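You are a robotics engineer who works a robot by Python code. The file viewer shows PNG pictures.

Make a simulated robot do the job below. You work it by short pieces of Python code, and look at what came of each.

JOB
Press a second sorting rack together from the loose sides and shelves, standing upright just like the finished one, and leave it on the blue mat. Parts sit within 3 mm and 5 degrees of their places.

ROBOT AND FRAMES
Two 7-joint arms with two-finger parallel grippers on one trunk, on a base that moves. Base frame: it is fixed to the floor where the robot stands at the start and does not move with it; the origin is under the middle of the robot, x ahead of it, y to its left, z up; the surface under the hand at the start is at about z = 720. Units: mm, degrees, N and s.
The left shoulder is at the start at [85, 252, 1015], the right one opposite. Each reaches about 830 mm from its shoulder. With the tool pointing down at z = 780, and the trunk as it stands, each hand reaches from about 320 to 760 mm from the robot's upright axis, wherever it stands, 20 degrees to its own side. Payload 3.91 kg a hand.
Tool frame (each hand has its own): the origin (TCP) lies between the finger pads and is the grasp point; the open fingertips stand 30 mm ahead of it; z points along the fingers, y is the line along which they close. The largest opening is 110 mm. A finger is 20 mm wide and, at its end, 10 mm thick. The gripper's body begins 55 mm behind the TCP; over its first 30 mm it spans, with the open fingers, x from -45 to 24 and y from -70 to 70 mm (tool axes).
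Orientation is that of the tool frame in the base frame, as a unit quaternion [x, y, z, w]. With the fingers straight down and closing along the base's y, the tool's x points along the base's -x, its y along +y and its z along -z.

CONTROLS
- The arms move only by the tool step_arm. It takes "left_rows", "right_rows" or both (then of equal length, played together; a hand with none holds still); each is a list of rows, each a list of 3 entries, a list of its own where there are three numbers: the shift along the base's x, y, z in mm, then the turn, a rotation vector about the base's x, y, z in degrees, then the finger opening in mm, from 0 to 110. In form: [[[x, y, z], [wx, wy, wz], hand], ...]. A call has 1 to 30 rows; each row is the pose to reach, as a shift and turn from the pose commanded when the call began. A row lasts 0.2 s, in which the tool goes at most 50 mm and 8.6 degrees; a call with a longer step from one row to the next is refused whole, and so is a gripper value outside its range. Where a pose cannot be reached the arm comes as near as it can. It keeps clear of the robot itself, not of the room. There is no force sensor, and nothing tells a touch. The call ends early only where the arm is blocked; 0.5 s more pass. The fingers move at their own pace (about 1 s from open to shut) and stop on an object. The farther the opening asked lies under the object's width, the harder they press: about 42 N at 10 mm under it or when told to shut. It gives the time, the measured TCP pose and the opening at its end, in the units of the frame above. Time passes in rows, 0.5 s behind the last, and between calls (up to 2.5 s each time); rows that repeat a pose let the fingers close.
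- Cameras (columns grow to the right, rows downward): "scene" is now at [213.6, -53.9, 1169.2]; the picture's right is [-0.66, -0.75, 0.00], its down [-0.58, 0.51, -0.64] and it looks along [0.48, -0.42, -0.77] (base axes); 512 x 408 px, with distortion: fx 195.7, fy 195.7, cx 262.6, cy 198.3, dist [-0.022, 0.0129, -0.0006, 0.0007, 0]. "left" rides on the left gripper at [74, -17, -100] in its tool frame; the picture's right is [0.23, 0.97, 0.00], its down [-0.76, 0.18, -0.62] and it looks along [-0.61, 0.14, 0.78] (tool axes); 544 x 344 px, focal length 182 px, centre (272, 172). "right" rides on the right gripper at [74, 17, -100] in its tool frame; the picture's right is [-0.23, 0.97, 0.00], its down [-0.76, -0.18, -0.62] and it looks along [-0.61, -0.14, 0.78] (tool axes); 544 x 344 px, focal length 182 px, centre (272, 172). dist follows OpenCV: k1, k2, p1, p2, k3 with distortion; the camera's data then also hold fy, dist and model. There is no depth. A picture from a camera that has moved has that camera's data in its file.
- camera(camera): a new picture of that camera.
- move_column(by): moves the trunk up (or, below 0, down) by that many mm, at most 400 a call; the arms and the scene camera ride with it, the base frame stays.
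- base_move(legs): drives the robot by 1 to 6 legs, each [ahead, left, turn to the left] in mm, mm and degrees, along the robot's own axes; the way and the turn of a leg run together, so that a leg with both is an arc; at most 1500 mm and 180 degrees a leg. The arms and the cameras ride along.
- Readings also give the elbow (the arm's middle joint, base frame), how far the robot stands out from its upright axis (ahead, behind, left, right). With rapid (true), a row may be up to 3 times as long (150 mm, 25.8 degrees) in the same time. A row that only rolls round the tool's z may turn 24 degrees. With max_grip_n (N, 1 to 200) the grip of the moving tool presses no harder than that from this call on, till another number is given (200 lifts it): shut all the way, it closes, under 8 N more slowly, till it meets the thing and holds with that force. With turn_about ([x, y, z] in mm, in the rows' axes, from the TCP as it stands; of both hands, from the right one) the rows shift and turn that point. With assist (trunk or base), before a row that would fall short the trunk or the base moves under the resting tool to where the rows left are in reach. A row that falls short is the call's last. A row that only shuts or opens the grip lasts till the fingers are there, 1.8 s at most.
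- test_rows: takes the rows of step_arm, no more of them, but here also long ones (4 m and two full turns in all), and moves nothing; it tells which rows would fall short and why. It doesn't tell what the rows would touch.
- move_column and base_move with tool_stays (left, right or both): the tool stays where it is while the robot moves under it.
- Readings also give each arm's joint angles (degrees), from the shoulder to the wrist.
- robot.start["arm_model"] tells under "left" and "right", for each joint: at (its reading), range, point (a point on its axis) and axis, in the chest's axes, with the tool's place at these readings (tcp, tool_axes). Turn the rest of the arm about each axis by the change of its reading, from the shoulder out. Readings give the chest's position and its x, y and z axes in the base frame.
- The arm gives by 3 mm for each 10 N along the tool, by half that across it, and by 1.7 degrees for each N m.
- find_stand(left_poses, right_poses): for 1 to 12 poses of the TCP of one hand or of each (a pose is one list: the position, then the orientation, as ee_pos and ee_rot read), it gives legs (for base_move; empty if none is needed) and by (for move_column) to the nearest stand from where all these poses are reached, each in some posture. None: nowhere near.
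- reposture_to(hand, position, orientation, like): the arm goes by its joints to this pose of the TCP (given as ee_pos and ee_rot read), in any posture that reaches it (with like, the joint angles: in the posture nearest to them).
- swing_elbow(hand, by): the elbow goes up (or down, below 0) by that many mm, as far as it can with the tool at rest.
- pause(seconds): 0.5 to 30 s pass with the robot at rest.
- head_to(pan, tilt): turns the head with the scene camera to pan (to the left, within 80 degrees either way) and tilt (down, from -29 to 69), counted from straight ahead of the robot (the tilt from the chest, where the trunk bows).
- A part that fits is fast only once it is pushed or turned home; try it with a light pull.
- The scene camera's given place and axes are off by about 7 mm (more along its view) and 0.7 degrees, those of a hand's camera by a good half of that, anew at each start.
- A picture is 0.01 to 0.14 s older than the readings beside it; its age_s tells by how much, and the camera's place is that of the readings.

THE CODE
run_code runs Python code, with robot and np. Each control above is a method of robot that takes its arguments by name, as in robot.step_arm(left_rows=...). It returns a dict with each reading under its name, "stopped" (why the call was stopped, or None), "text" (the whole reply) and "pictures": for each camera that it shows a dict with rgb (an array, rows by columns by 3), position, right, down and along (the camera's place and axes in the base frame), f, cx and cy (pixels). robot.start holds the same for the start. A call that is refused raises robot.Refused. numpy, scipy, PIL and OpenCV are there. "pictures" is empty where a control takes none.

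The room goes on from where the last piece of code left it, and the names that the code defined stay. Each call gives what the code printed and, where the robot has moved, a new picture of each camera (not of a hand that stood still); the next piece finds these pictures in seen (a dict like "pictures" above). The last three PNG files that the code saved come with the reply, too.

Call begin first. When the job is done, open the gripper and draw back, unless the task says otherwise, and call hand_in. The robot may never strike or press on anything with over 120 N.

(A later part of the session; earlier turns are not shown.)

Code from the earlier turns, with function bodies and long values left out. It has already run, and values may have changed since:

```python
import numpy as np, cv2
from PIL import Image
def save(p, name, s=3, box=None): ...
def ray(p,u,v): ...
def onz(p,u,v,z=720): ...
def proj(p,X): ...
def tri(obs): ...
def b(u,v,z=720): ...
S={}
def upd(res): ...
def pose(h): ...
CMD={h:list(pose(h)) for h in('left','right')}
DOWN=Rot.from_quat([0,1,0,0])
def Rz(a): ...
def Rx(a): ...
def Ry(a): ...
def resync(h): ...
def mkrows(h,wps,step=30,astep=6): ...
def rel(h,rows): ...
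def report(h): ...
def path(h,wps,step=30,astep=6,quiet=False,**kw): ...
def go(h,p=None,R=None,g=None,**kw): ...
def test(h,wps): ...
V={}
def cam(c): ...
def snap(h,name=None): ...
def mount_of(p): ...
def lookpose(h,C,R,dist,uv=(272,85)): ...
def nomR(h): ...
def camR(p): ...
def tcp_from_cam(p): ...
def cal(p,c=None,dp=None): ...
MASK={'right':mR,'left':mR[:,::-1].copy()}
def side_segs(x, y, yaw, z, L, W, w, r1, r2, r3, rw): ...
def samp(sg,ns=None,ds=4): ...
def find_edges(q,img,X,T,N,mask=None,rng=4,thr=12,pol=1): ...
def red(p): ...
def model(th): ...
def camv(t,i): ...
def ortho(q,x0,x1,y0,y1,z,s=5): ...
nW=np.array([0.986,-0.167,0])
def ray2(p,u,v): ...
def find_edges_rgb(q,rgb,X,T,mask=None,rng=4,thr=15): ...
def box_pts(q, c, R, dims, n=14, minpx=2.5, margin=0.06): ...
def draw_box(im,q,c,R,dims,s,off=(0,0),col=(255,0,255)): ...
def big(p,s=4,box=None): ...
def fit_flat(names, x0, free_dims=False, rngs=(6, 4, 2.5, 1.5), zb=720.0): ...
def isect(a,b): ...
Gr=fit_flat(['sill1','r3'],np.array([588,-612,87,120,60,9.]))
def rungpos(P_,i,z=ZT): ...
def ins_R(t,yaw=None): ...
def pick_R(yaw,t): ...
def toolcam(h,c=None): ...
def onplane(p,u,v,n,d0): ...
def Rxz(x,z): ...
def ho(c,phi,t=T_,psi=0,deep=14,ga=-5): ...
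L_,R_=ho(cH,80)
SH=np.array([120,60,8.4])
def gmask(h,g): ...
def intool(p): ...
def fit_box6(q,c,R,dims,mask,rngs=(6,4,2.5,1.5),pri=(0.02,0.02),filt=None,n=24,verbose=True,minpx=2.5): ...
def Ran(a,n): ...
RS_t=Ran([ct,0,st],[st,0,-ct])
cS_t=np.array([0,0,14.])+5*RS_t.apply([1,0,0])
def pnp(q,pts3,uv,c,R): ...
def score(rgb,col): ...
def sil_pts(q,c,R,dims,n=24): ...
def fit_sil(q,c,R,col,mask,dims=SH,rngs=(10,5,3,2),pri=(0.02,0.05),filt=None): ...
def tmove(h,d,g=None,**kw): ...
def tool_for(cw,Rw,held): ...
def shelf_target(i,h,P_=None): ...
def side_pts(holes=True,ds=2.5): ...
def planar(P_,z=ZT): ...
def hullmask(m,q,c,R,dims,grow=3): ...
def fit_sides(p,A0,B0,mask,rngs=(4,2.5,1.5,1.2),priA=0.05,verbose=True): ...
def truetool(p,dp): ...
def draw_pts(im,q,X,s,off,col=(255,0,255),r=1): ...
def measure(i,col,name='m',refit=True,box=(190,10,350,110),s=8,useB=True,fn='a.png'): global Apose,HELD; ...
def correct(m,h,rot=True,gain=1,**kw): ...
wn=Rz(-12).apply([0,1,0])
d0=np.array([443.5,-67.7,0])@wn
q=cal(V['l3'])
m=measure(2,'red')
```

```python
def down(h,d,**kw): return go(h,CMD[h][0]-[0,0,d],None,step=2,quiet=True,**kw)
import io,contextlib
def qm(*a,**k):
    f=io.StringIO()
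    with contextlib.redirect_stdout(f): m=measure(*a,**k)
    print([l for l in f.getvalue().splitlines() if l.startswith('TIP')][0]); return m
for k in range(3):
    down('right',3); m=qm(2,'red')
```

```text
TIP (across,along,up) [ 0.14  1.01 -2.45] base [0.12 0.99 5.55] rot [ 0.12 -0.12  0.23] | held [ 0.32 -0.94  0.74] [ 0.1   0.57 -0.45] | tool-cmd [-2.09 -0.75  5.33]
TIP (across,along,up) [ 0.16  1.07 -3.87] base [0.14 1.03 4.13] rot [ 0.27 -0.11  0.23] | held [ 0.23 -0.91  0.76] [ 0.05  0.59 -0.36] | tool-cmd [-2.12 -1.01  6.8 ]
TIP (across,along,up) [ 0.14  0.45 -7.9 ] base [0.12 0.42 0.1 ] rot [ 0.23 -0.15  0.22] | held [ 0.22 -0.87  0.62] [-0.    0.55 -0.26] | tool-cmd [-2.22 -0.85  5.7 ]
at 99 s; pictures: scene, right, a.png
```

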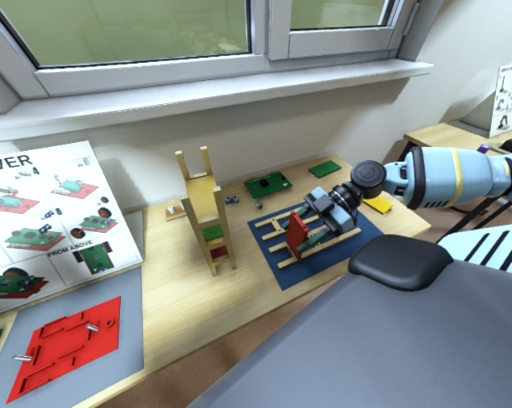

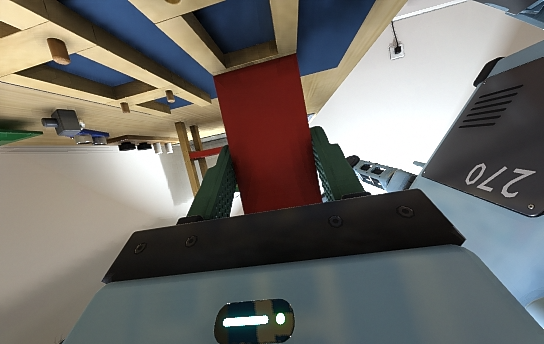

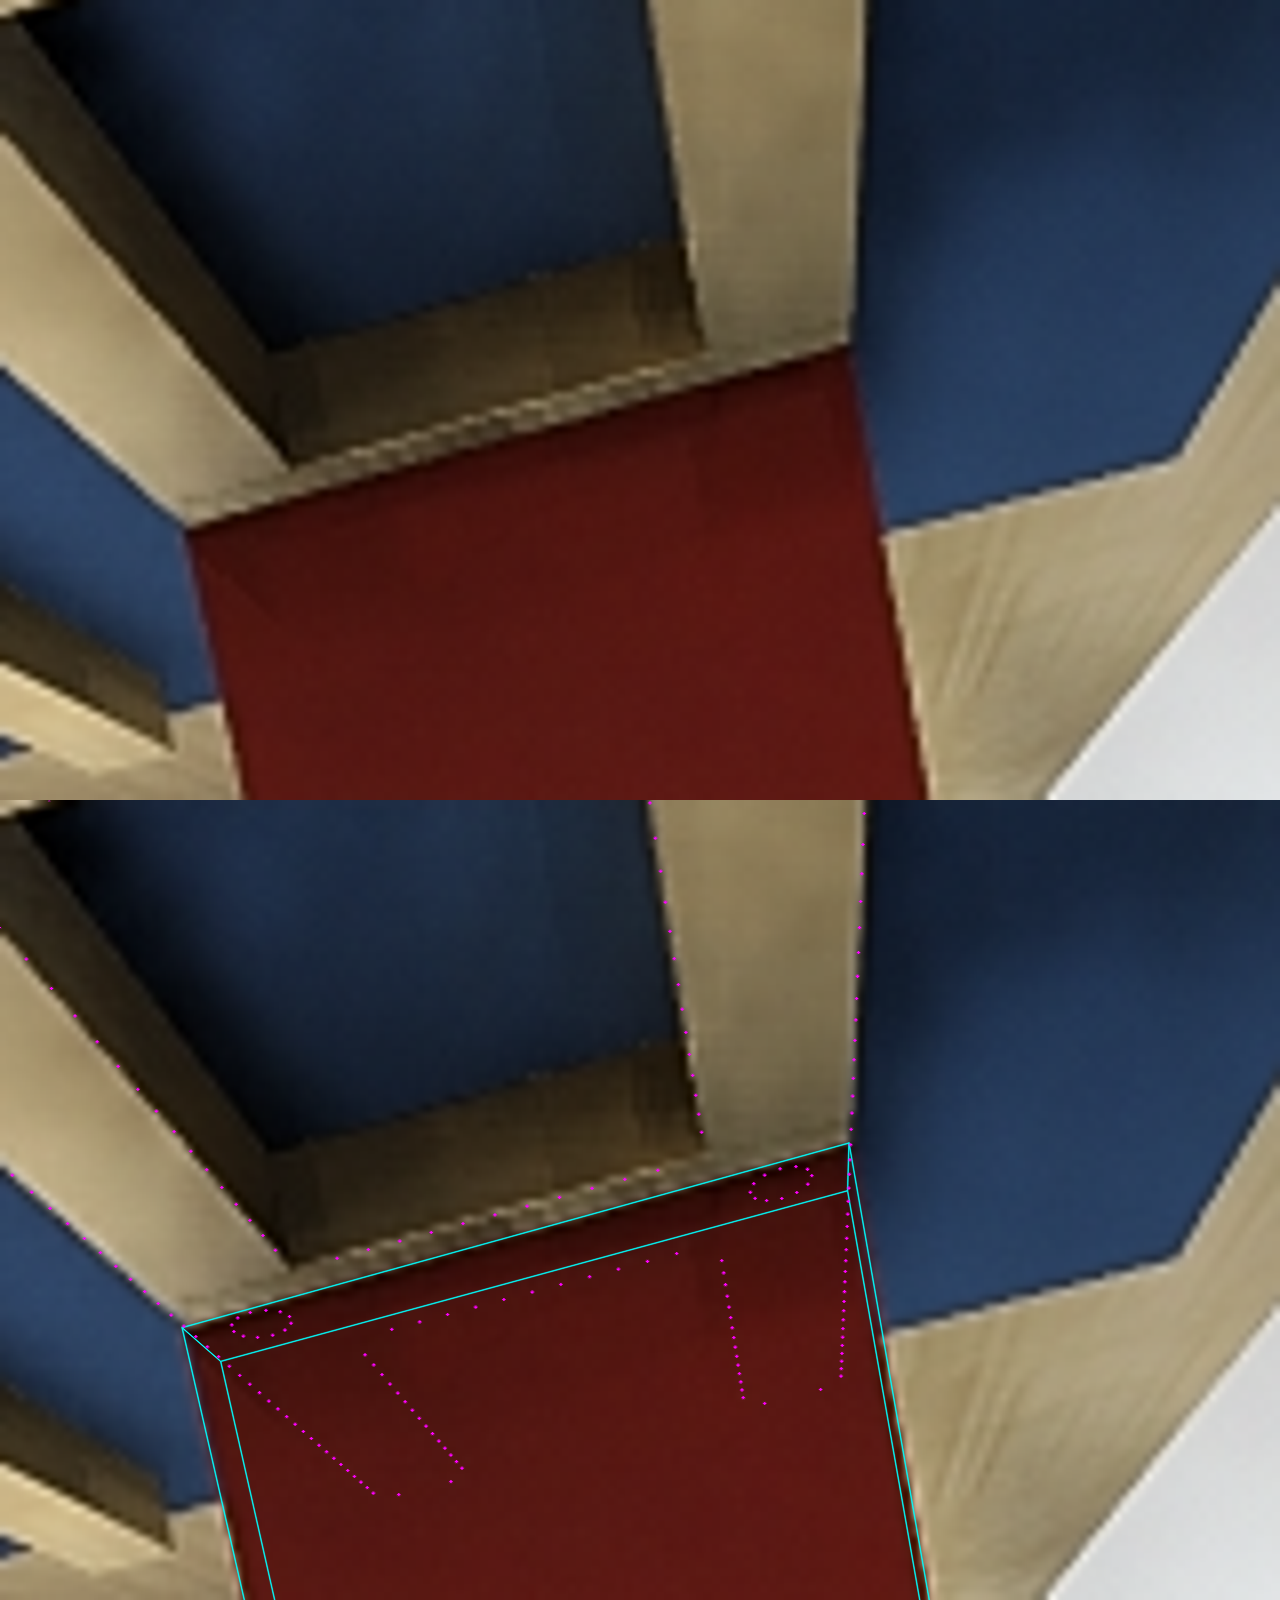

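```python
down('right',2); m=qm(2,'red'); z_press=CMD['right'][0][2]
pz=m['t'][2]-1.5
go('right',np.r_[CMD['right'][0][:2],pz+6],None,step=3); upd(robot.pause(seconds=0.5)); p=snap('right','pull')
a_=big(V['m'],5,(130,0,380,110)); b_=big(p,5,(130,0,380,110)); Image.fromarray(np.vstack([a_,b_])).save('a.png')
go('right',np.r_[CMD['right'][0][:2],pz-1.5],None,step=2); m=qm(2,'red',fn='b.png')
```

```text
TIP (across,along,up) [ 0.12  0.55 -8.1 ] base [ 0.12  0.52 -0.1 ] rot [0.24 0.04 0.24] | held [ 0.27 -0.84  0.45] [-0.04  0.66 -0.15] | tool-cmd [-1.86 -0.56  7.43]
right pos [ 385.5 -280.7  810.1] err [-1.69 -1.03  1.01] roterr [-0.1   0.03  0.15] grip 59.1 J [-26.  88.  40. 124. 139. -44. -81.] elb [ 104. -585. 1002.]
right pos [ 385.2 -281.1  804. ] err [-1.99 -1.43  2.41] roterr [ 0.14 -0.1   0.18] grip 59.1 J [-26.  89.  39. 124. 140. -43. -83.] elb [ 105. -582. 1005.]
TIP (across,along,up) [ 0.08  0.45 -7.96] base [0.1  0.46 0.04] rot [-0.07  0.12  0.25] | held [ 0.23 -0.83  0.44] [-0.09  0.82 -0.15] | tool-cmd [-2.07  0.12  3.14]
at 103 s; pictures: scene, a.png, b.png
```

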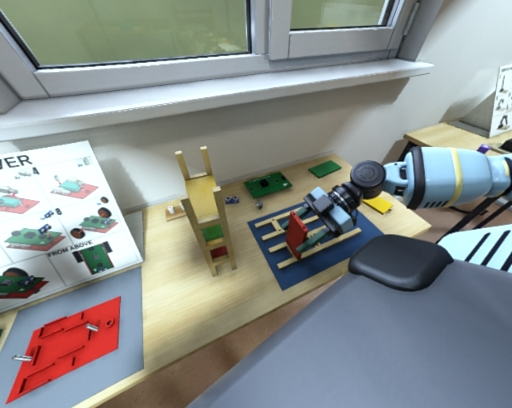

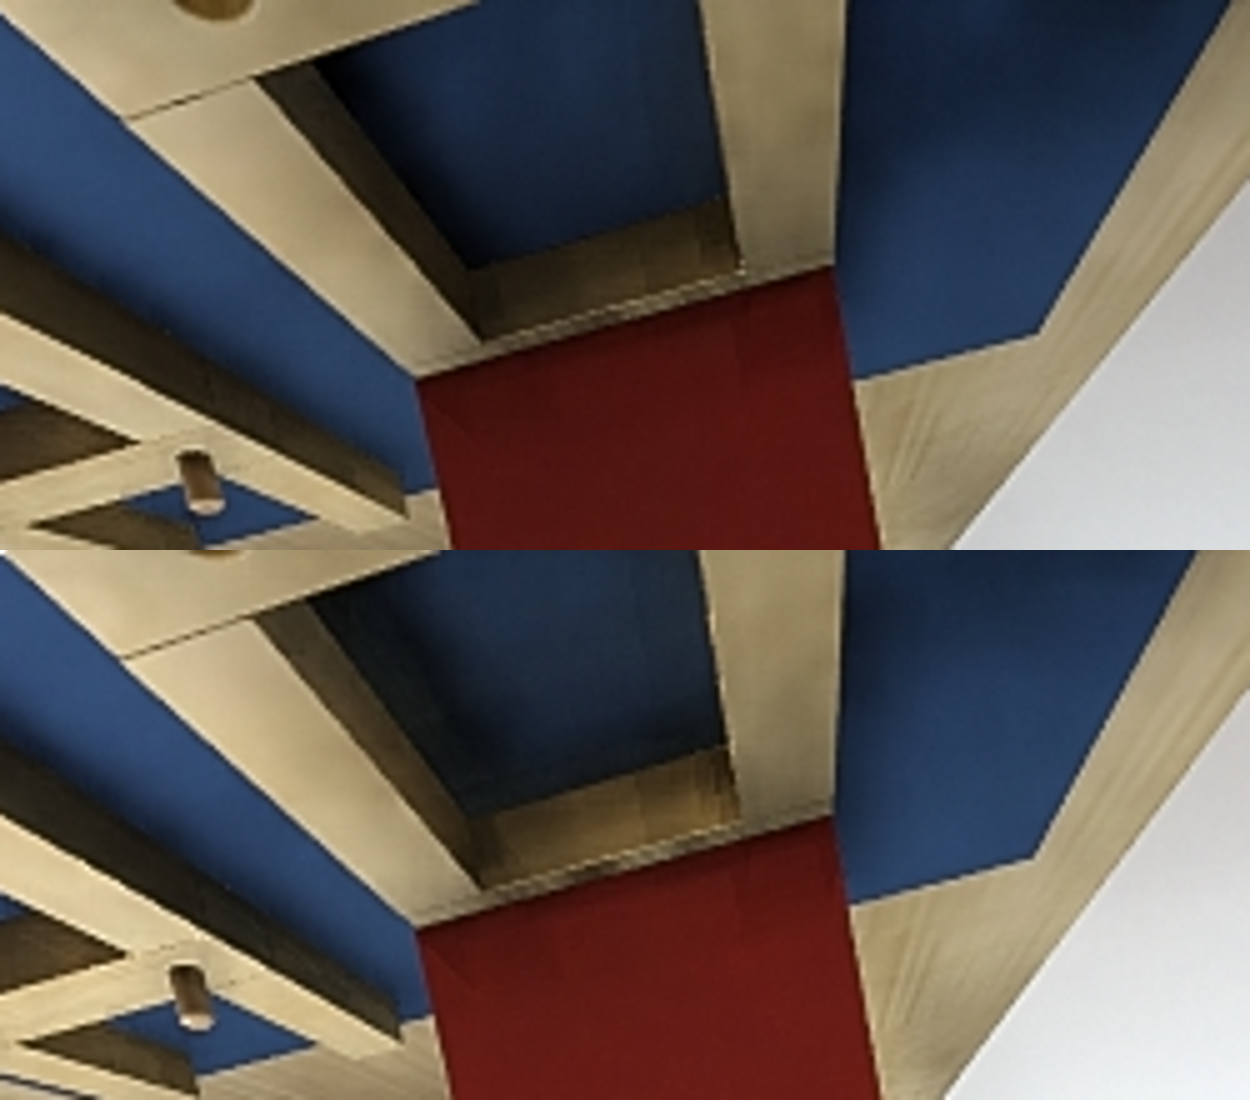

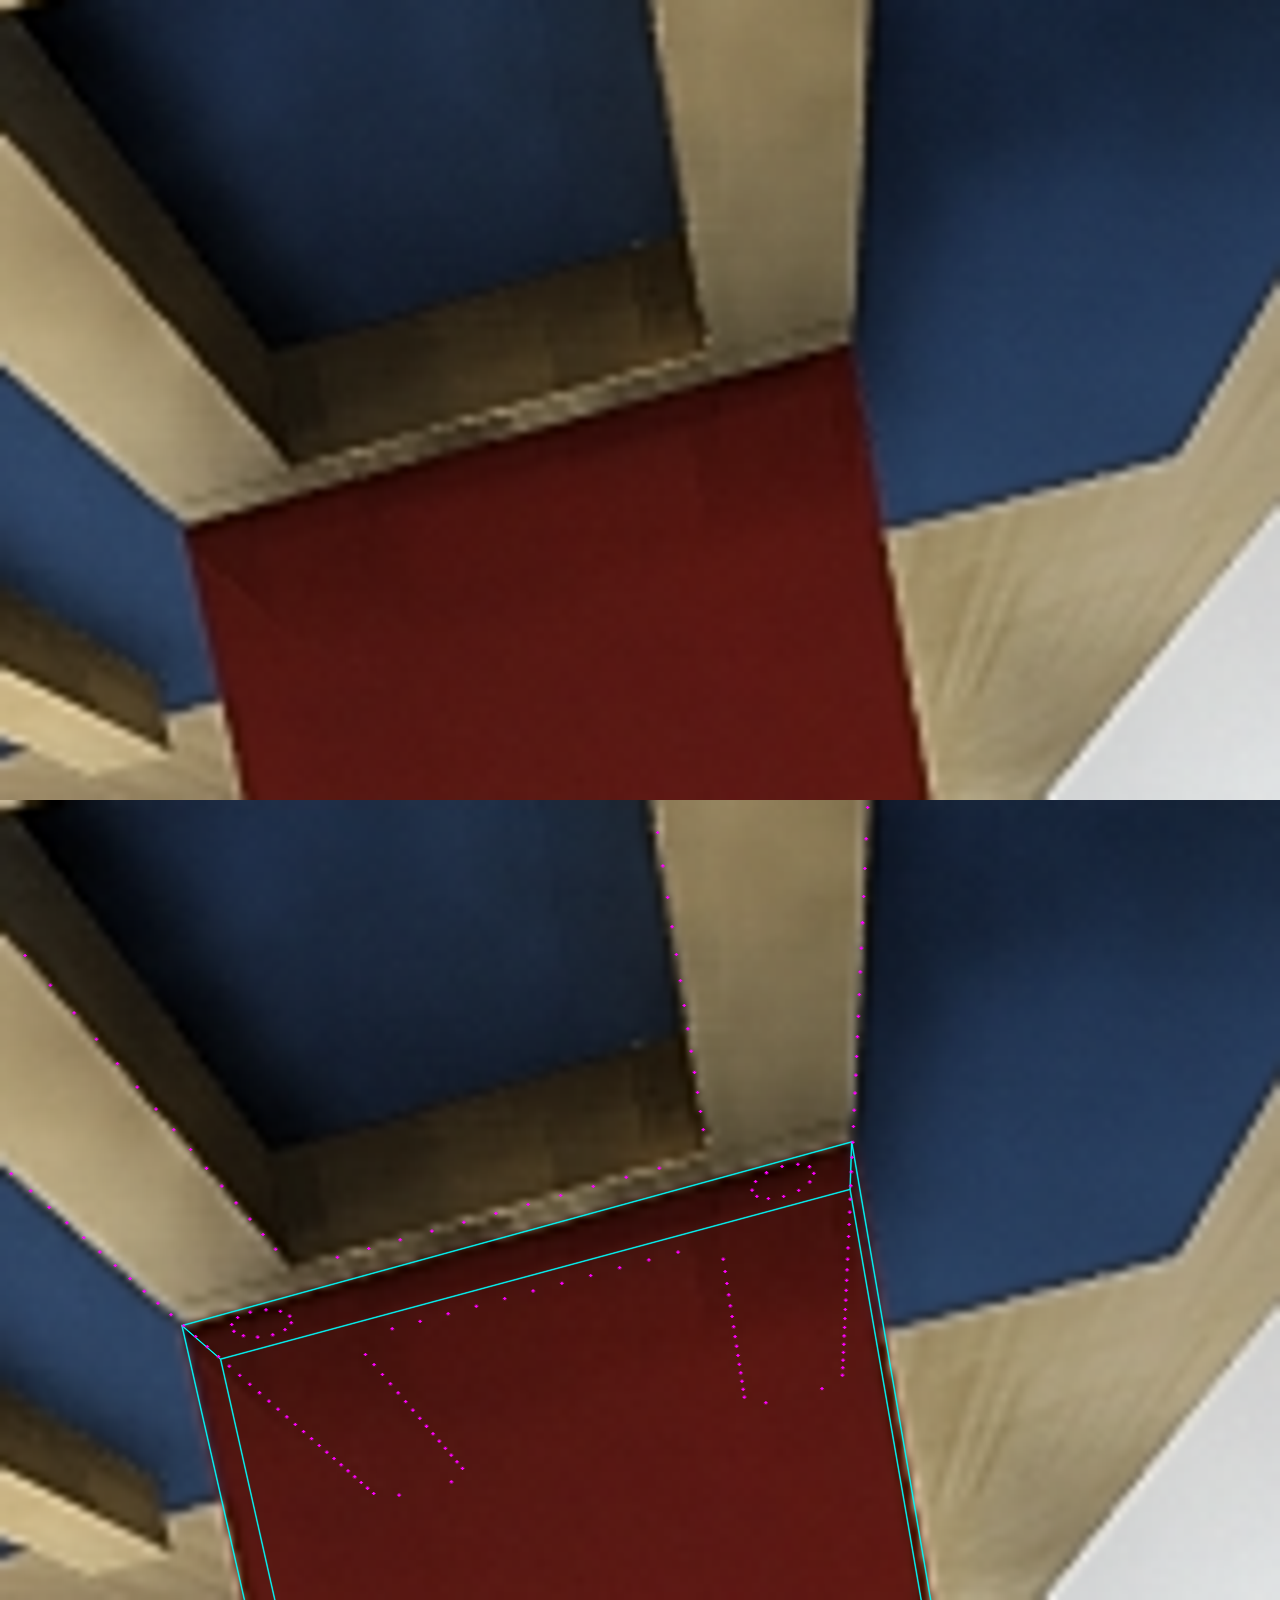

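```python
Apose=m['A'].copy(); print(Apose)
go('right',CMD['right'][0]+[0,0,1],None,80)
tmove('right',[0,0,-60],80,step=15)
go('right',[420,-480,900],Rz(20)*DOWN,80)
for t in(0,-10,-20):
    R=pick_R(Gr[2],t); p=np.array([Gr[0],Gr[1],723])-30*R.apply([0,0,1]); print(t,p)
    test('right',[([500,-560,860],Rz(-40)*DOWN),(p+[0,0,50],R),(p,R)])
```

```text
[ 374.69 -343.05   -9.81]
right pos [ 386.2 -279.   803.2] err [-0.99  0.67  0.61] roterr [ 0.14 -0.1   0.18] grip 80.2 J [-26.  89.  39. 124. 140. -43. -83.] elb [ 108. -585. 1005.]
right pos [ 375.8 -331.1  835.2] err [-3.02 -0.79  1.53] roterr [ 0.14 -0.1   0.18] grip 80.2 J [-22.  79.  46. 121. 136. -59. -78.] elb [  59. -584.  977.]
right pos [ 419.6 -480.6  901.6] err [-0.4 -0.6  1.6] roterr [ 0.13 -0.09 -0.3 ] grip 80.2 J [-20.  94.  66. 111.  96. -99.   5.] elb [ 130. -583. 1039.]
0 [ 593.47 -614.32  753.  ]
every row is in reach
-10 [ 593.73 -609.11  752.54]
every row is in reach
-20 [ 593.99 -604.07  751.19]
every row is in reach
at 108 s; pictures: scene, right
```

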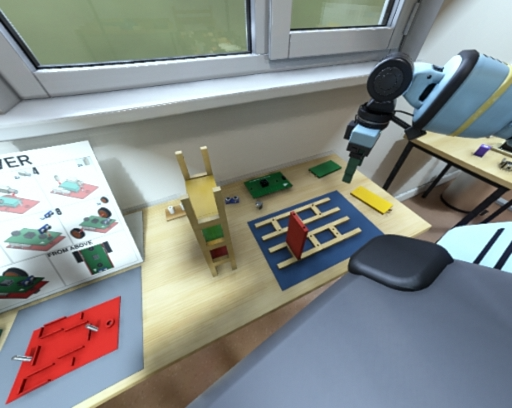

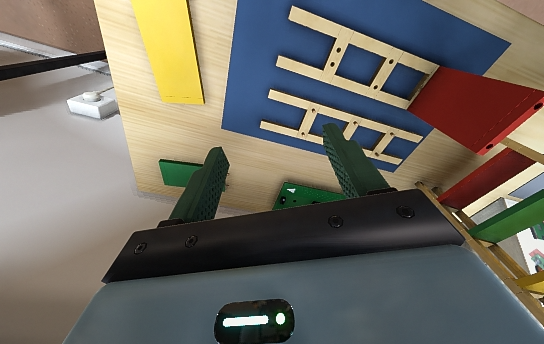

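```python
DONE=[2]
tG=-22; RG=pick_R(Gr[2],tG); zG=RG.apply([0,0,1])
pG=np.array([Gr[0],Gr[1],724.2])-30*zG
print(pG,'wrist n,z',(pG-190*zG)@nW,(pG-190*zG)[2])
path('right',[([470,-570,860],Rz(-40)*DOWN,84),(pG-60*nW+[0,0,50],RG,84),(pG-60*nW+[0,0,16],RG,84)])
upd(robot.pause(seconds=0.5)); snap('right','g3'); print(tcp_from_cam(V['g3'])[0]-CMD['right'][0])
MASK0=dict(MASK); MASK['right']=gmask('right',84)
G2=fit_flat(['g3'],np.r_[Gr[:3],SH]); save(V['g3'],'a.png',3,(60,0,500,230))
```

```text
[ 594.04 -603.09  752.02] wrist n,z 678.1214073083984 928.1804480046933
right pos [ 532.9 -593.1  769.7] err [-1.98 -0.03  1.68] roterr [-0.19  0.1  -0.01] grip 83.9 J [-41. 114.  57.  80.  78. -78. 109.] elb [ 243. -546. 1036.]
[-1.91  1.17  1.89]
fit [ 591.01 -612.49   87.2   120.     60.      8.4   720.06] med 0.04 [48]
at 113 s; pictures: scene, right, a.png
```

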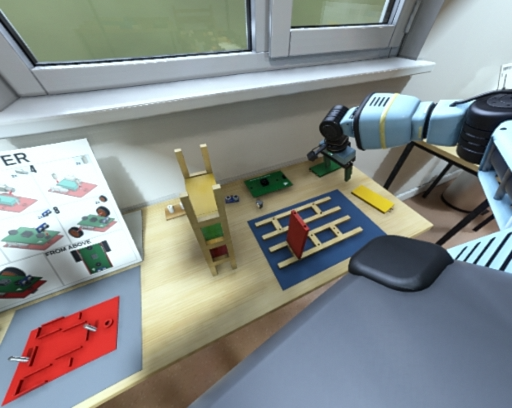

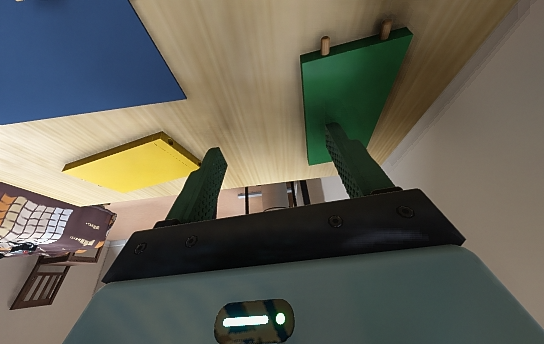

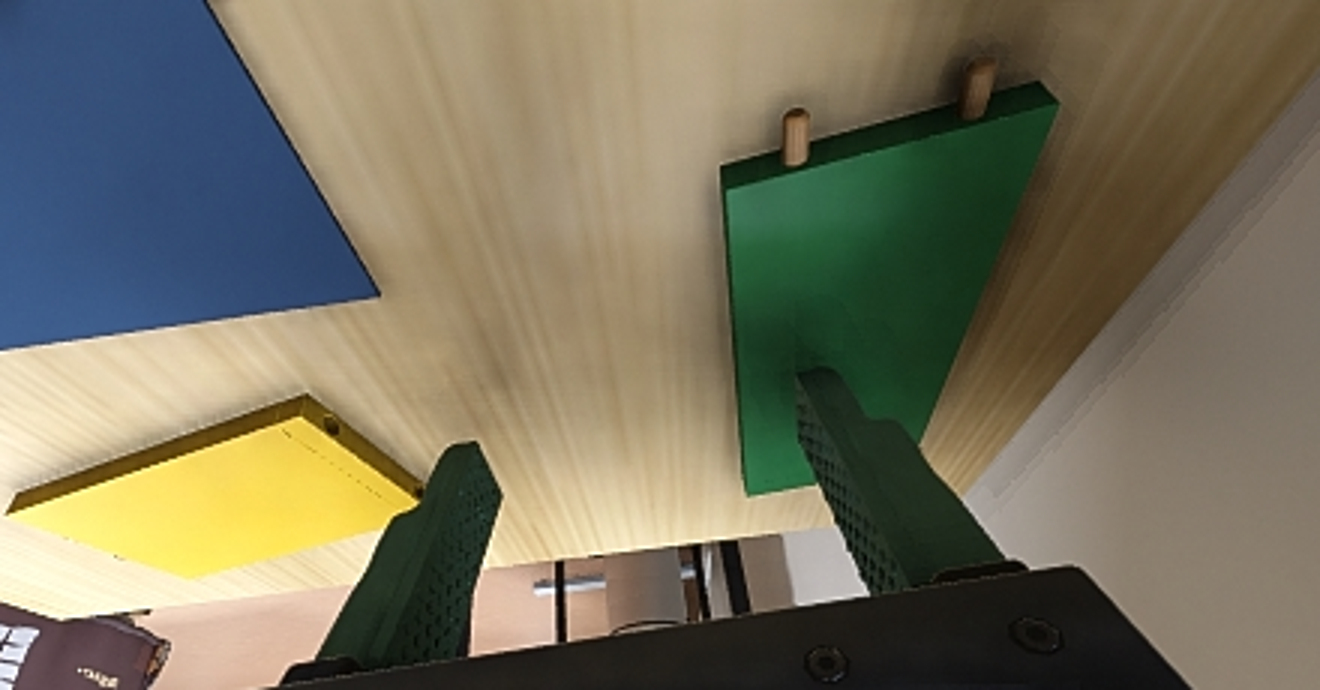

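```python
Gr=G2; pG=np.array([Gr[0],Gr[1],724.2])-30*zG; off=np.array([-1.9,0.5,1.8])
go('right',pG-off+[0,0,15],RG,80,step=12); upd(robot.pause(seconds=0.5)); snap('right','g4'); MASK['right']=gmask('right',80)
G2=fit_flat(['g4'],np.r_[Gr[:3],SH]); t_=tcp_from_cam(V['g4'])[0]; print(t_,pG)
pG2=np.array([G2[0],G2[1],724.2])-30*zG
if np.linalg.norm(pG2-pG)<4:
    go('right',CMD['right'][0]+(pG2-t_),RG,76,step=5); upd(robot.pause(seconds=0.5)); snap('right','g5'); print(tcp_from_cam(V['g5'])[0])
    save(V['g5'],'a.png',4,(150,0,420,220))
```

```text
right pos [ 593.  -603.   765.8] err [-0.48 -1.24  0.58] roterr [-0.01  0.24 -0.12] grip 80.1 J [-47. 126.  59.  59.  85. -75. 100.] elb [ 301. -505. 1028.]
fit [ 591.67 -613.     87.15  120.     60.      8.4   719.91] med 0.1 [67]
[ 592.64 -602.88  766.24] [ 591.58 -601.26  752.02]
right pos [ 591.9 -601.   751.5] err [-1.18 -0.33  0.51] roterr [-0.01  0.08 -0.08] grip 76.1 J [-48. 126.  58.  59.  85. -73. 101.] elb [ 304. -504. 1025.]
[ 591.9  -601.49  751.93]
at 117 s; pictures: scene, right, a.png
```

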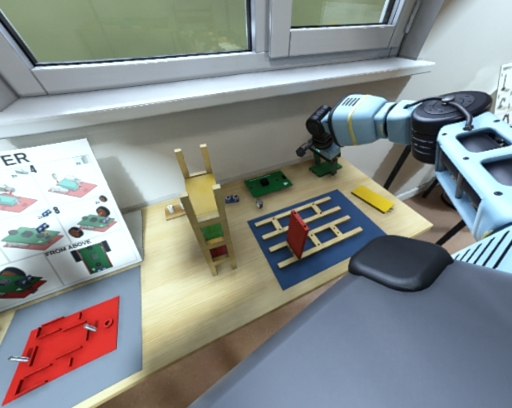

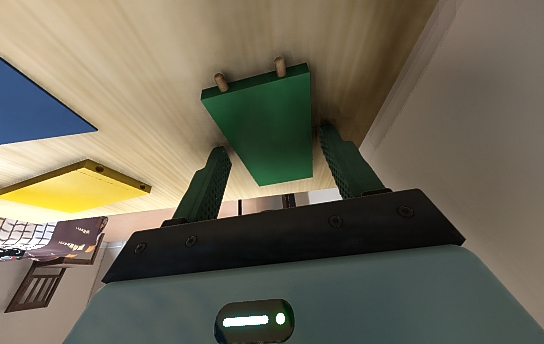

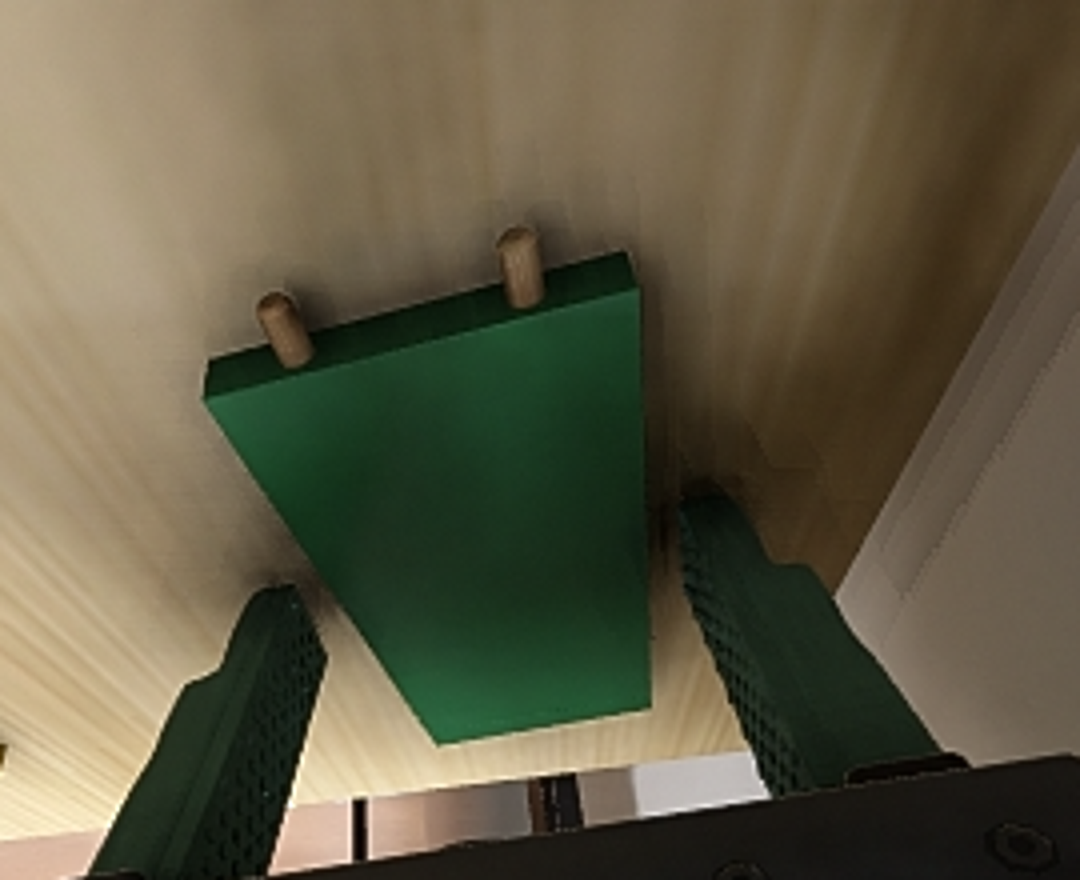

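```python
go('right',None,None,45)
p0=CMD['right'][0].copy()
path('right',[(p0+[0,0,14],None),(p0-100*nW+[0,0,22],None),(p0-130*nW+[0,0,90],None)],step=15)
upd(robot.pause(seconds=0.5)); q=intool(snap('right','g6'))
t5,R5=tcp_from_cam(V['g5']); cg=R5.inv().apply(np.array([G2[0],G2[1],724.2])-t5); Rg=R5.inv()*Rz(G2[2])
c,R=fit_box6(q,cg,Rg,SH,gmask('right',60),rngs=(3,2,1.5)); HELD=(c,R); print(c,R.as_matrix().T)
im=big(V['g6'],4,(160,0,400,220)); draw_box(im,q,c,R,SH,4,(160,0),(255,0,255)); Image.fromarray(im).save('a.png')
```

```text
right pos [ 591.8 -600.7  751.5] err [-1.28 -0.03  0.51] roterr [-0.19  0.07 -0.17] grip 58.7 J [-48. 126.  58.  59.  85. -73. 101.] elb [ 304. -504. 1025.]
right pos [ 463.6 -580.   841.2] err [-1.3  -1.04  0.21] roterr [-0.1  -0.03 -0.23] grip 58.7 J [-25. 100.  57.  99.  74. -94. 111.] elb [ 166. -573. 1036.]
box6 d [-1.   -1.05  0.35  0.25 -0.24  0.07] med 0.11 106
[-1.16 -0.65 30.38] [[ 0.93 -0.   -0.37]
 [-0.   -1.   -0.  ]
 [-0.37  0.   -0.93]]
at 121 s; pictures: scene, right, a.png
```

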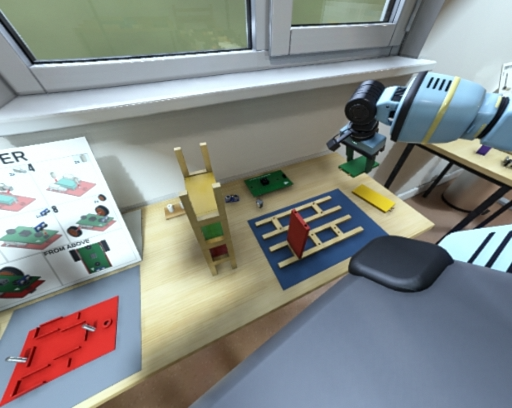

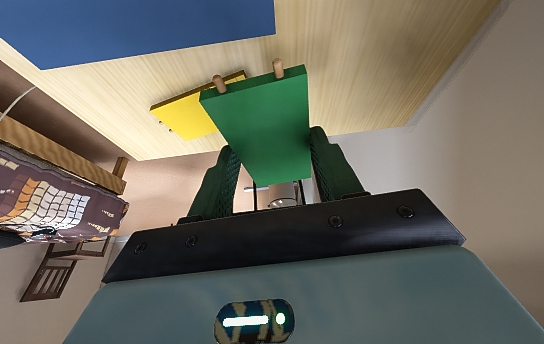

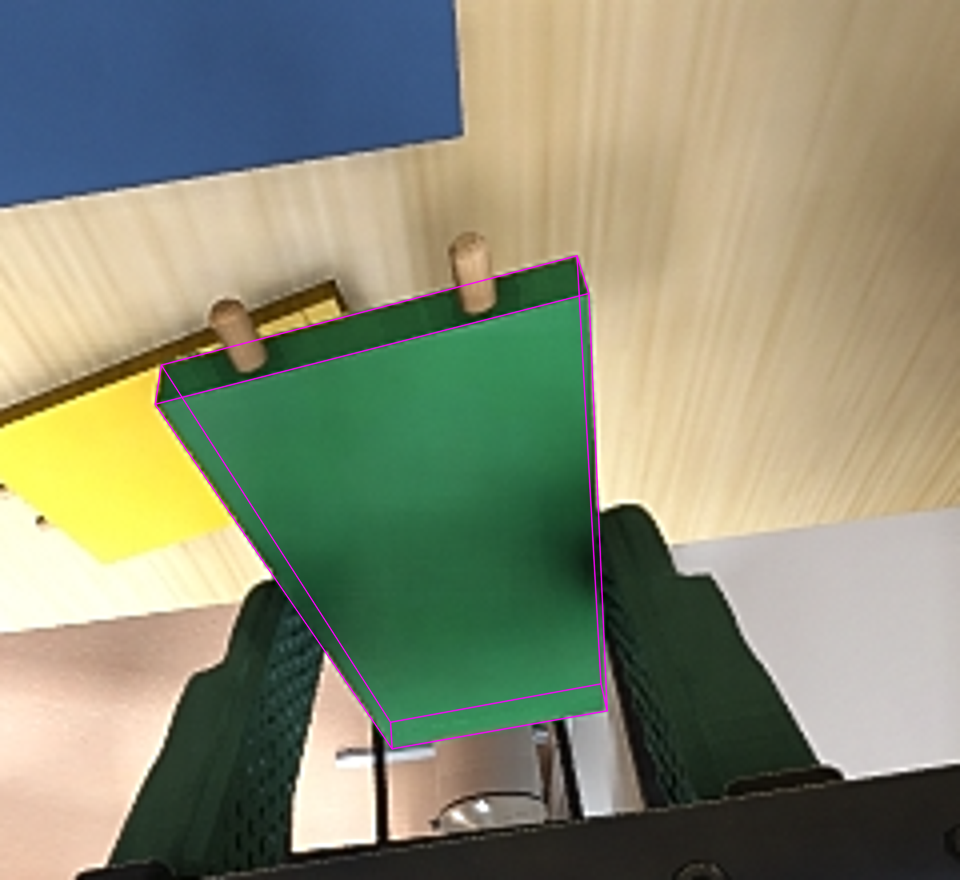

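```python
def shelf_frame(phi,beta,psi=0):
    Q=Rz(psi)*Rx(beta); a=Q.apply([np.cos(np.radians(phi)),0,-np.sin(np.radians(phi))]); n=Q.apply([0,1.,0])
    return a,n,Ran(a,-n)
def left_on(c,a,n,deep=16,ga=-44): return np.array(c)+ga*a+deep*n,Rxz(-a,-n)
cH=np.array([415,-80,1135.]); a_,n_,Rw=shelf_frame(80,-15)
pr1,Rr1=tool_for(cH,Rw,HELD); pr2,Rr2=tool_for(cH,Rw,(cS_t,RS_t)); pl,Rl=left_on(cH,a_,n_)
print(pr1,pr2,pl,'cam',pr1+Rr1.apply([74,17,-100]))
Rmid=Rz(0)*DOWN
test('right',[([440,-480,950],Rz(-10)*Ry(22)*DOWN),([430,-400,1050],Rz(80)*Ry(-20)*DOWN),([420,-300,1130],Rr1),(pr1,Rr1),(pr2,Rr2)])
test('left',[(pl+n_*80,Rl),(pl,Rl)])
```

```text
[ 416.6  -109.99 1130.24] [ 412.84  -88.3  1149.89] [ 407.36  -53.33 1172.71] cam [ 418.47 -200.63 1043.38]
right hand would fall short: row 3, 4, 5 (row 3: joint 2, 6 at its end (1 is at the shoulder); short by 77.0 mm and 190.0 degrees; another posture of the arm reaches the last pose; with assist the robot looks for a place from which the rows are in reach)
every row is in reach
at 121 s; pictures: scene
```

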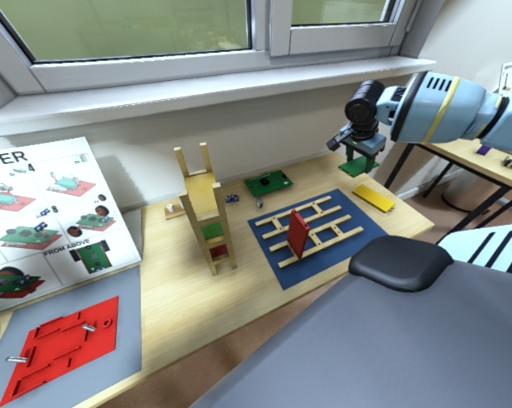

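```python
routes={'a':[([440,-500,900],Rz(-10)*DOWN),([420,-500,910],Rz(60)*DOWN),([420,-400,1050],R_[1]),([420,-250,1130],Rr2),(pr2,Rr2),(pr1,Rr1)],
'b':[([440,-500,900],Rz(-10)*DOWN),([420,-500,910],Rz(60)*DOWN),([420,-400,1050],R_[1]),([420,-200,1150],R_[1]),(pr1+[0,-40,10],Rr1),(pr1,Rr1),(pr2,Rr2)]}
for k,w in routes.items(): print(k); test('right',w)
```

```text
a
right hand would fall short: row 3, 4, 5, 6 (row 3: joint 2, 6 at its end (1 is at the shoulder); short by 70.0 mm and 128.0 degrees; another posture of the arm reaches the last pose; with assist the robot looks for a place from which the rows are in reach)
b
right hand would fall short: row 3, 4, 5, 6, 7 (row 3: joint 2, 6 at its end (1 is at the shoulder); short by 70.0 mm and 128.0 degrees; another posture of the arm reaches the last pose; with assist the robot looks for a place from which the rows are in reach)
at 121 s; pictures: scene
```

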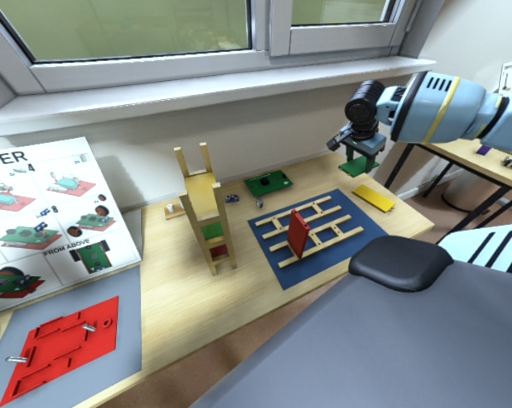

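```python
path('right',[([440,-500,900],Rz(-10)*DOWN),([420,-480,900],Rz(70)*DOWN)])
routes={'a':[([400,-400,930],ins_R(45)),([400,-310,1110],R_[1]),([420,-200,1150],Rr2),(pr2,Rr2),(pr1,Rr1)],
'b':[([400,-400,930],ins_R(45)),([400,-310,1110],R_[1]),([420,-200,1150],R_[1]),(pr1+[0,-40,10],Rr1),(pr1,Rr1),(pr2,Rr2)]}
for k,w in routes.items(): print(k); test('right',w)
```

```text
right pos [ 418.7 -481.5  900.3] err [-1.3 -1.5  0.3] roterr [0.   0.   0.05] grip 58.7 J [ -10.   94.   57.  111.   97. -100.  -45.] elb [ 132. -582. 1032.]
a
every row is in reach
b
every row is in reach
at 127 s; pictures: scene, right
```

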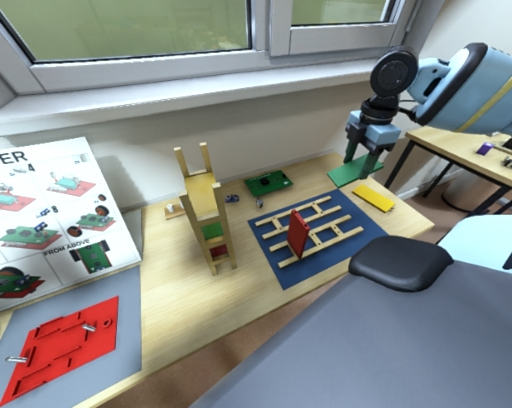

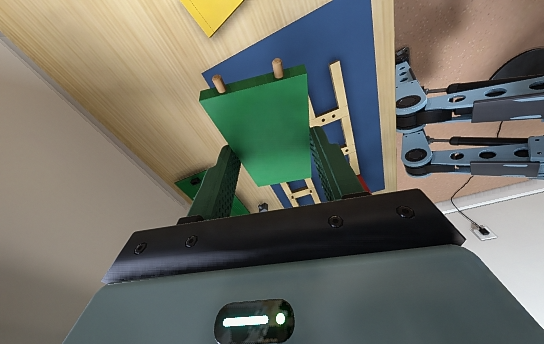

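```python
res=path('right',routes['b'][:5])
if not res['stopped']:
    go('left',pl+n_*60,Rl,86); upd(robot.pause(seconds=0.5))
    q=intool(snap('right','g7')); c,R=fit_box6(q,HELD[0],HELD[1],SH,gmask('right',60),rngs=(2,1.5)); 
    p=snap('left','g7l'); ql=intool(p)
    cL_t=Rl.inv().apply(cH-pl); RL_t=Rl.inv()*Rw; print(cL_t)
    c,R=fit_sil(ql,cL_t+[0,0,60],RL_t,'green',gmask('left',86),rngs=(8,5,3,2),pri=(0.02,0.3),filt=lambda X:(X[:,0]<-16)|(X[:,0]>16))
    print(c-cL_t); im=big(p,4,(160,40,400,230)); draw_box(im,ql,c,R,SH,4,(160,40),(255,0,255)); Image.fromarray(im).save('a.png')
```

```text
right pos [ 414.6 -110.2 1130. ] err [-2.   -0.21 -0.24] roterr [ 0.05  0.02 -0.  ] grip 58.7 J [ 86.  38. -17. 123. 125. -53. -33.] elb [ 313. -452.  865.]
left pos [ 405.8    5.5 1156.2] err [-1.56  0.87 -0.98] roterr [ 0.1  -0.02  0.32] grip 86.2 J [112.  42. -55. 127. 125. -13. 145.] elb [346. 457. 968.]
box6 d [-0.07 -0.02 -0.32  0.13  0.19  0.1 ] med 0.24 103
[-44.  -0.  16.]
sil d [ 0.49  3.02  5.24 -0.14  0.1  -0.21] med 0.1 83
[ 0.49  3.02 65.24]
at 137 s; pictures: scene, right, left, a.png
```

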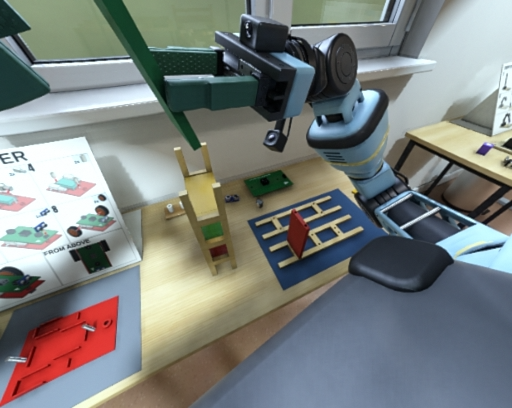

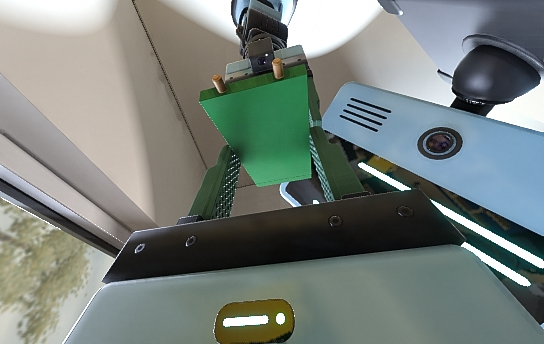

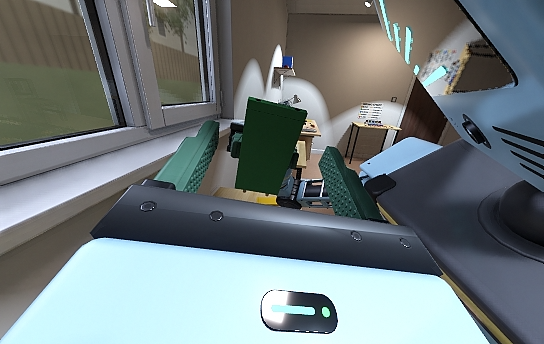

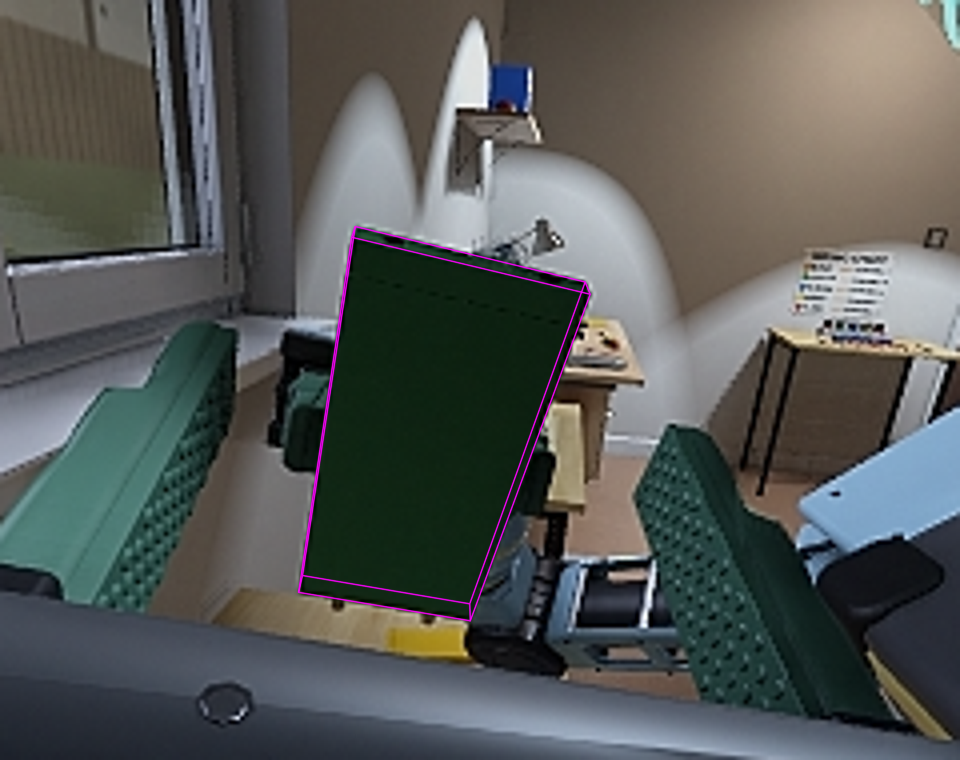

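```python
cL_t=np.array([-45,0,22.])
tmove('left',(c-cL_t)-[0,0,18],80,step=12); upd(robot.pause(seconds=0.5))
p=snap('left','g8l'); ql=intool(p)
c,R=fit_sil(ql,cL_t+[0,0,18],RL_t,'green',gmask('left',80),rngs=(5,3,2),pri=(0.05,0.6),filt=lambda X:(X[:,0]<-16)|(X[:,0]>16)); print(c-cL_t)
tmove('left',(c-cL_t),76,step=8); upd(robot.pause(seconds=0.5))
p=snap('left','g9l'); ql=intool(p)
c,R=fit_sil(ql,cL_t,RL_t,'green',gmask('left',76),rngs=(5,3,2),pri=(0.05,0.6),filt=lambda X:(X[:,0]<-16)|(X[:,0]>16)); print(c-cL_t)
im=big(p,4,(160,40,400,230)); draw_box(im,ql,c,R,SH,4,(160,40),(255,0,255)); Image.fromarray(im).save('a.png')
```

```text
left pos [ 403.8  -32.4 1167.1] err [-0.33  2.57 -1.66] roterr [ 0.04 -0.09  0.26] grip 80.3 J [123.  38. -66. 125. 122.  -5. 150.] elb [ 365.  438. 1010.]
sil d [-0.    0.91  1.71  0.4   0.28 -0.09] med 0.15 45
[-0.    0.91 19.71]
left pos [ 403.5  -52.1 1172.7] err [ 0.27  1.95 -1.01] roterr [ 0.04 -0.09  0.26] grip 76.5 J [128.  36. -71. 123. 122.  -1. 152.] elb [ 368.  424. 1034.]
sil d [-1.01  0.1  -2.65  0.34 -0.33 -0.49] med 0.23 42
[-1.01  0.1  -2.65]
at 140 s; pictures: scene, left, a.png
```

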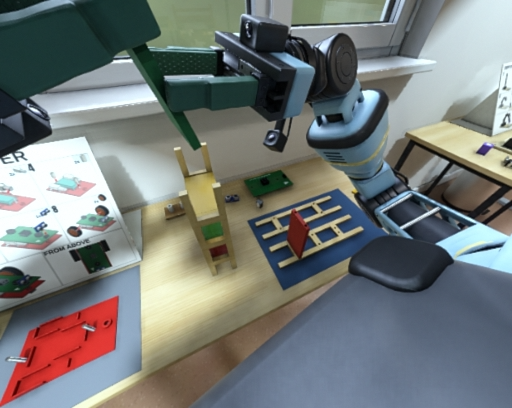

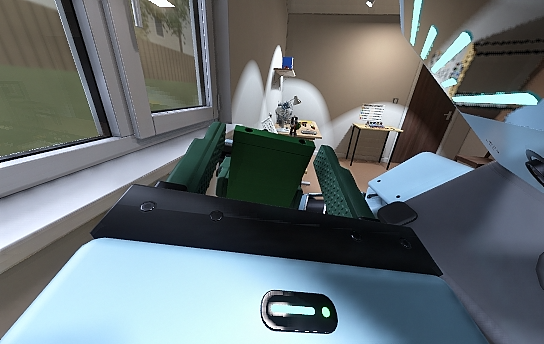

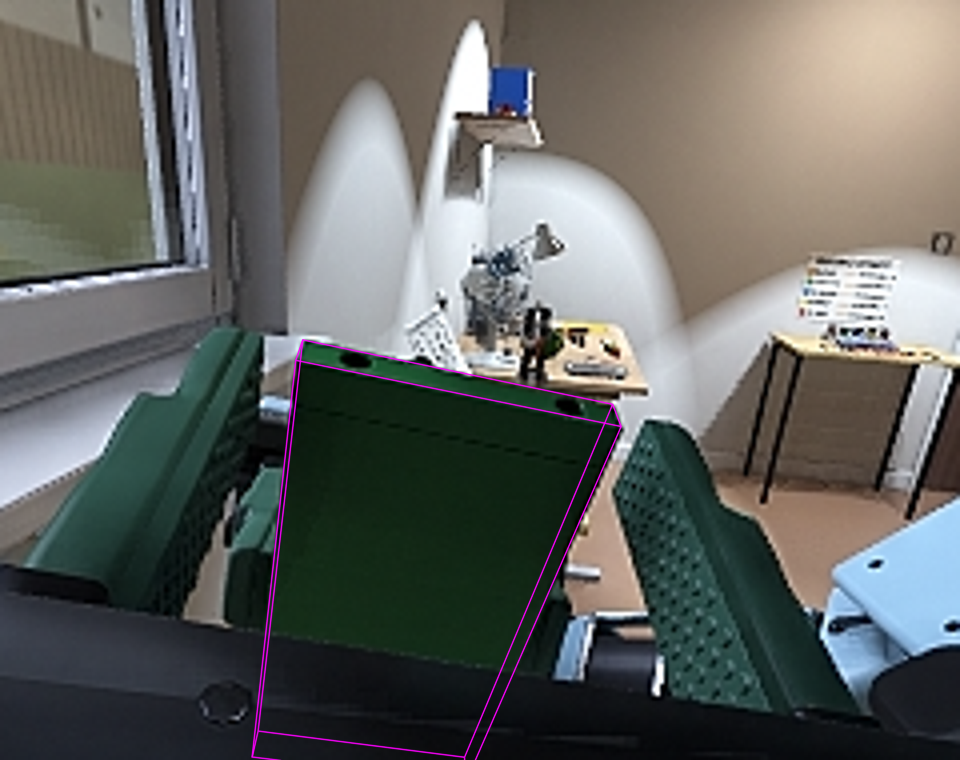

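```python
go('left',None,None,45)
assert 55<S['left_gripper_width']<62
go('right',None,None,86)
pr1c,Rr1c=CMD['right']; cw=pr1c+Rr1c.apply(HELD[0]); Rw_=Rr1c*HELD[1]
pr2,Rr2=tool_for(cw,Rw_,(cS_t,RS_t)); z2=Rr2.apply([0,0,1])
path('right',[(pr1c-Rr1c.apply([0,0,30]),Rr1c),(pr2-z2*55,Rr2)],step=15)
upd(robot.pause(seconds=0.5)); q=intool(snap('right','h1'))
c,R=fit_sil(q,cS_t+[0,0,55],RS_t,'green',gmask('right',86),rngs=(6,3,2),pri=(0.02,0.3),filt=lambda X:(X[:,0]>-25)|(X[:,0]<-58)); print(c-cS_t)
im=big(V['h1'],4,(160,0,400,220)); draw_box(im,q,c,R,SH,4,(160,0),(255,0,255)); Image.fromarray(im).save('a.png')
```

```text
left pos [ 403.9  -52.4 1173. ] err [ 0.67  1.65 -0.71] roterr [ 0.14 -0.08  0.39] grip 58.9 J [129.  36. -71. 123. 122.  -1. 152.] elb [ 373.  425. 1038.]
right pos [ 414.5 -110.2 1130.4] err [-2.1  -0.21  0.16] roterr [-0.01 -0.04  0.05] grip 85.7 J [ 87.  38. -17. 123. 125. -54. -33.] elb [ 311. -450.  860.]
right pos [ 406.9 -126.6 1189.6] err [-0.88 -0.67 -0.08] roterr [-0.26 -0.05 -0.33] grip 85.7 J [135.  37. -39. 105. 119. -97. -11.] elb [ 354. -440. 1082.]
sil d [-2.1   1.58  1.19  0.82  2.06  0.63] med 0.16 82
[-2.1   1.58 56.19]
at 144 s; pictures: scene, right, left, a.png
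```

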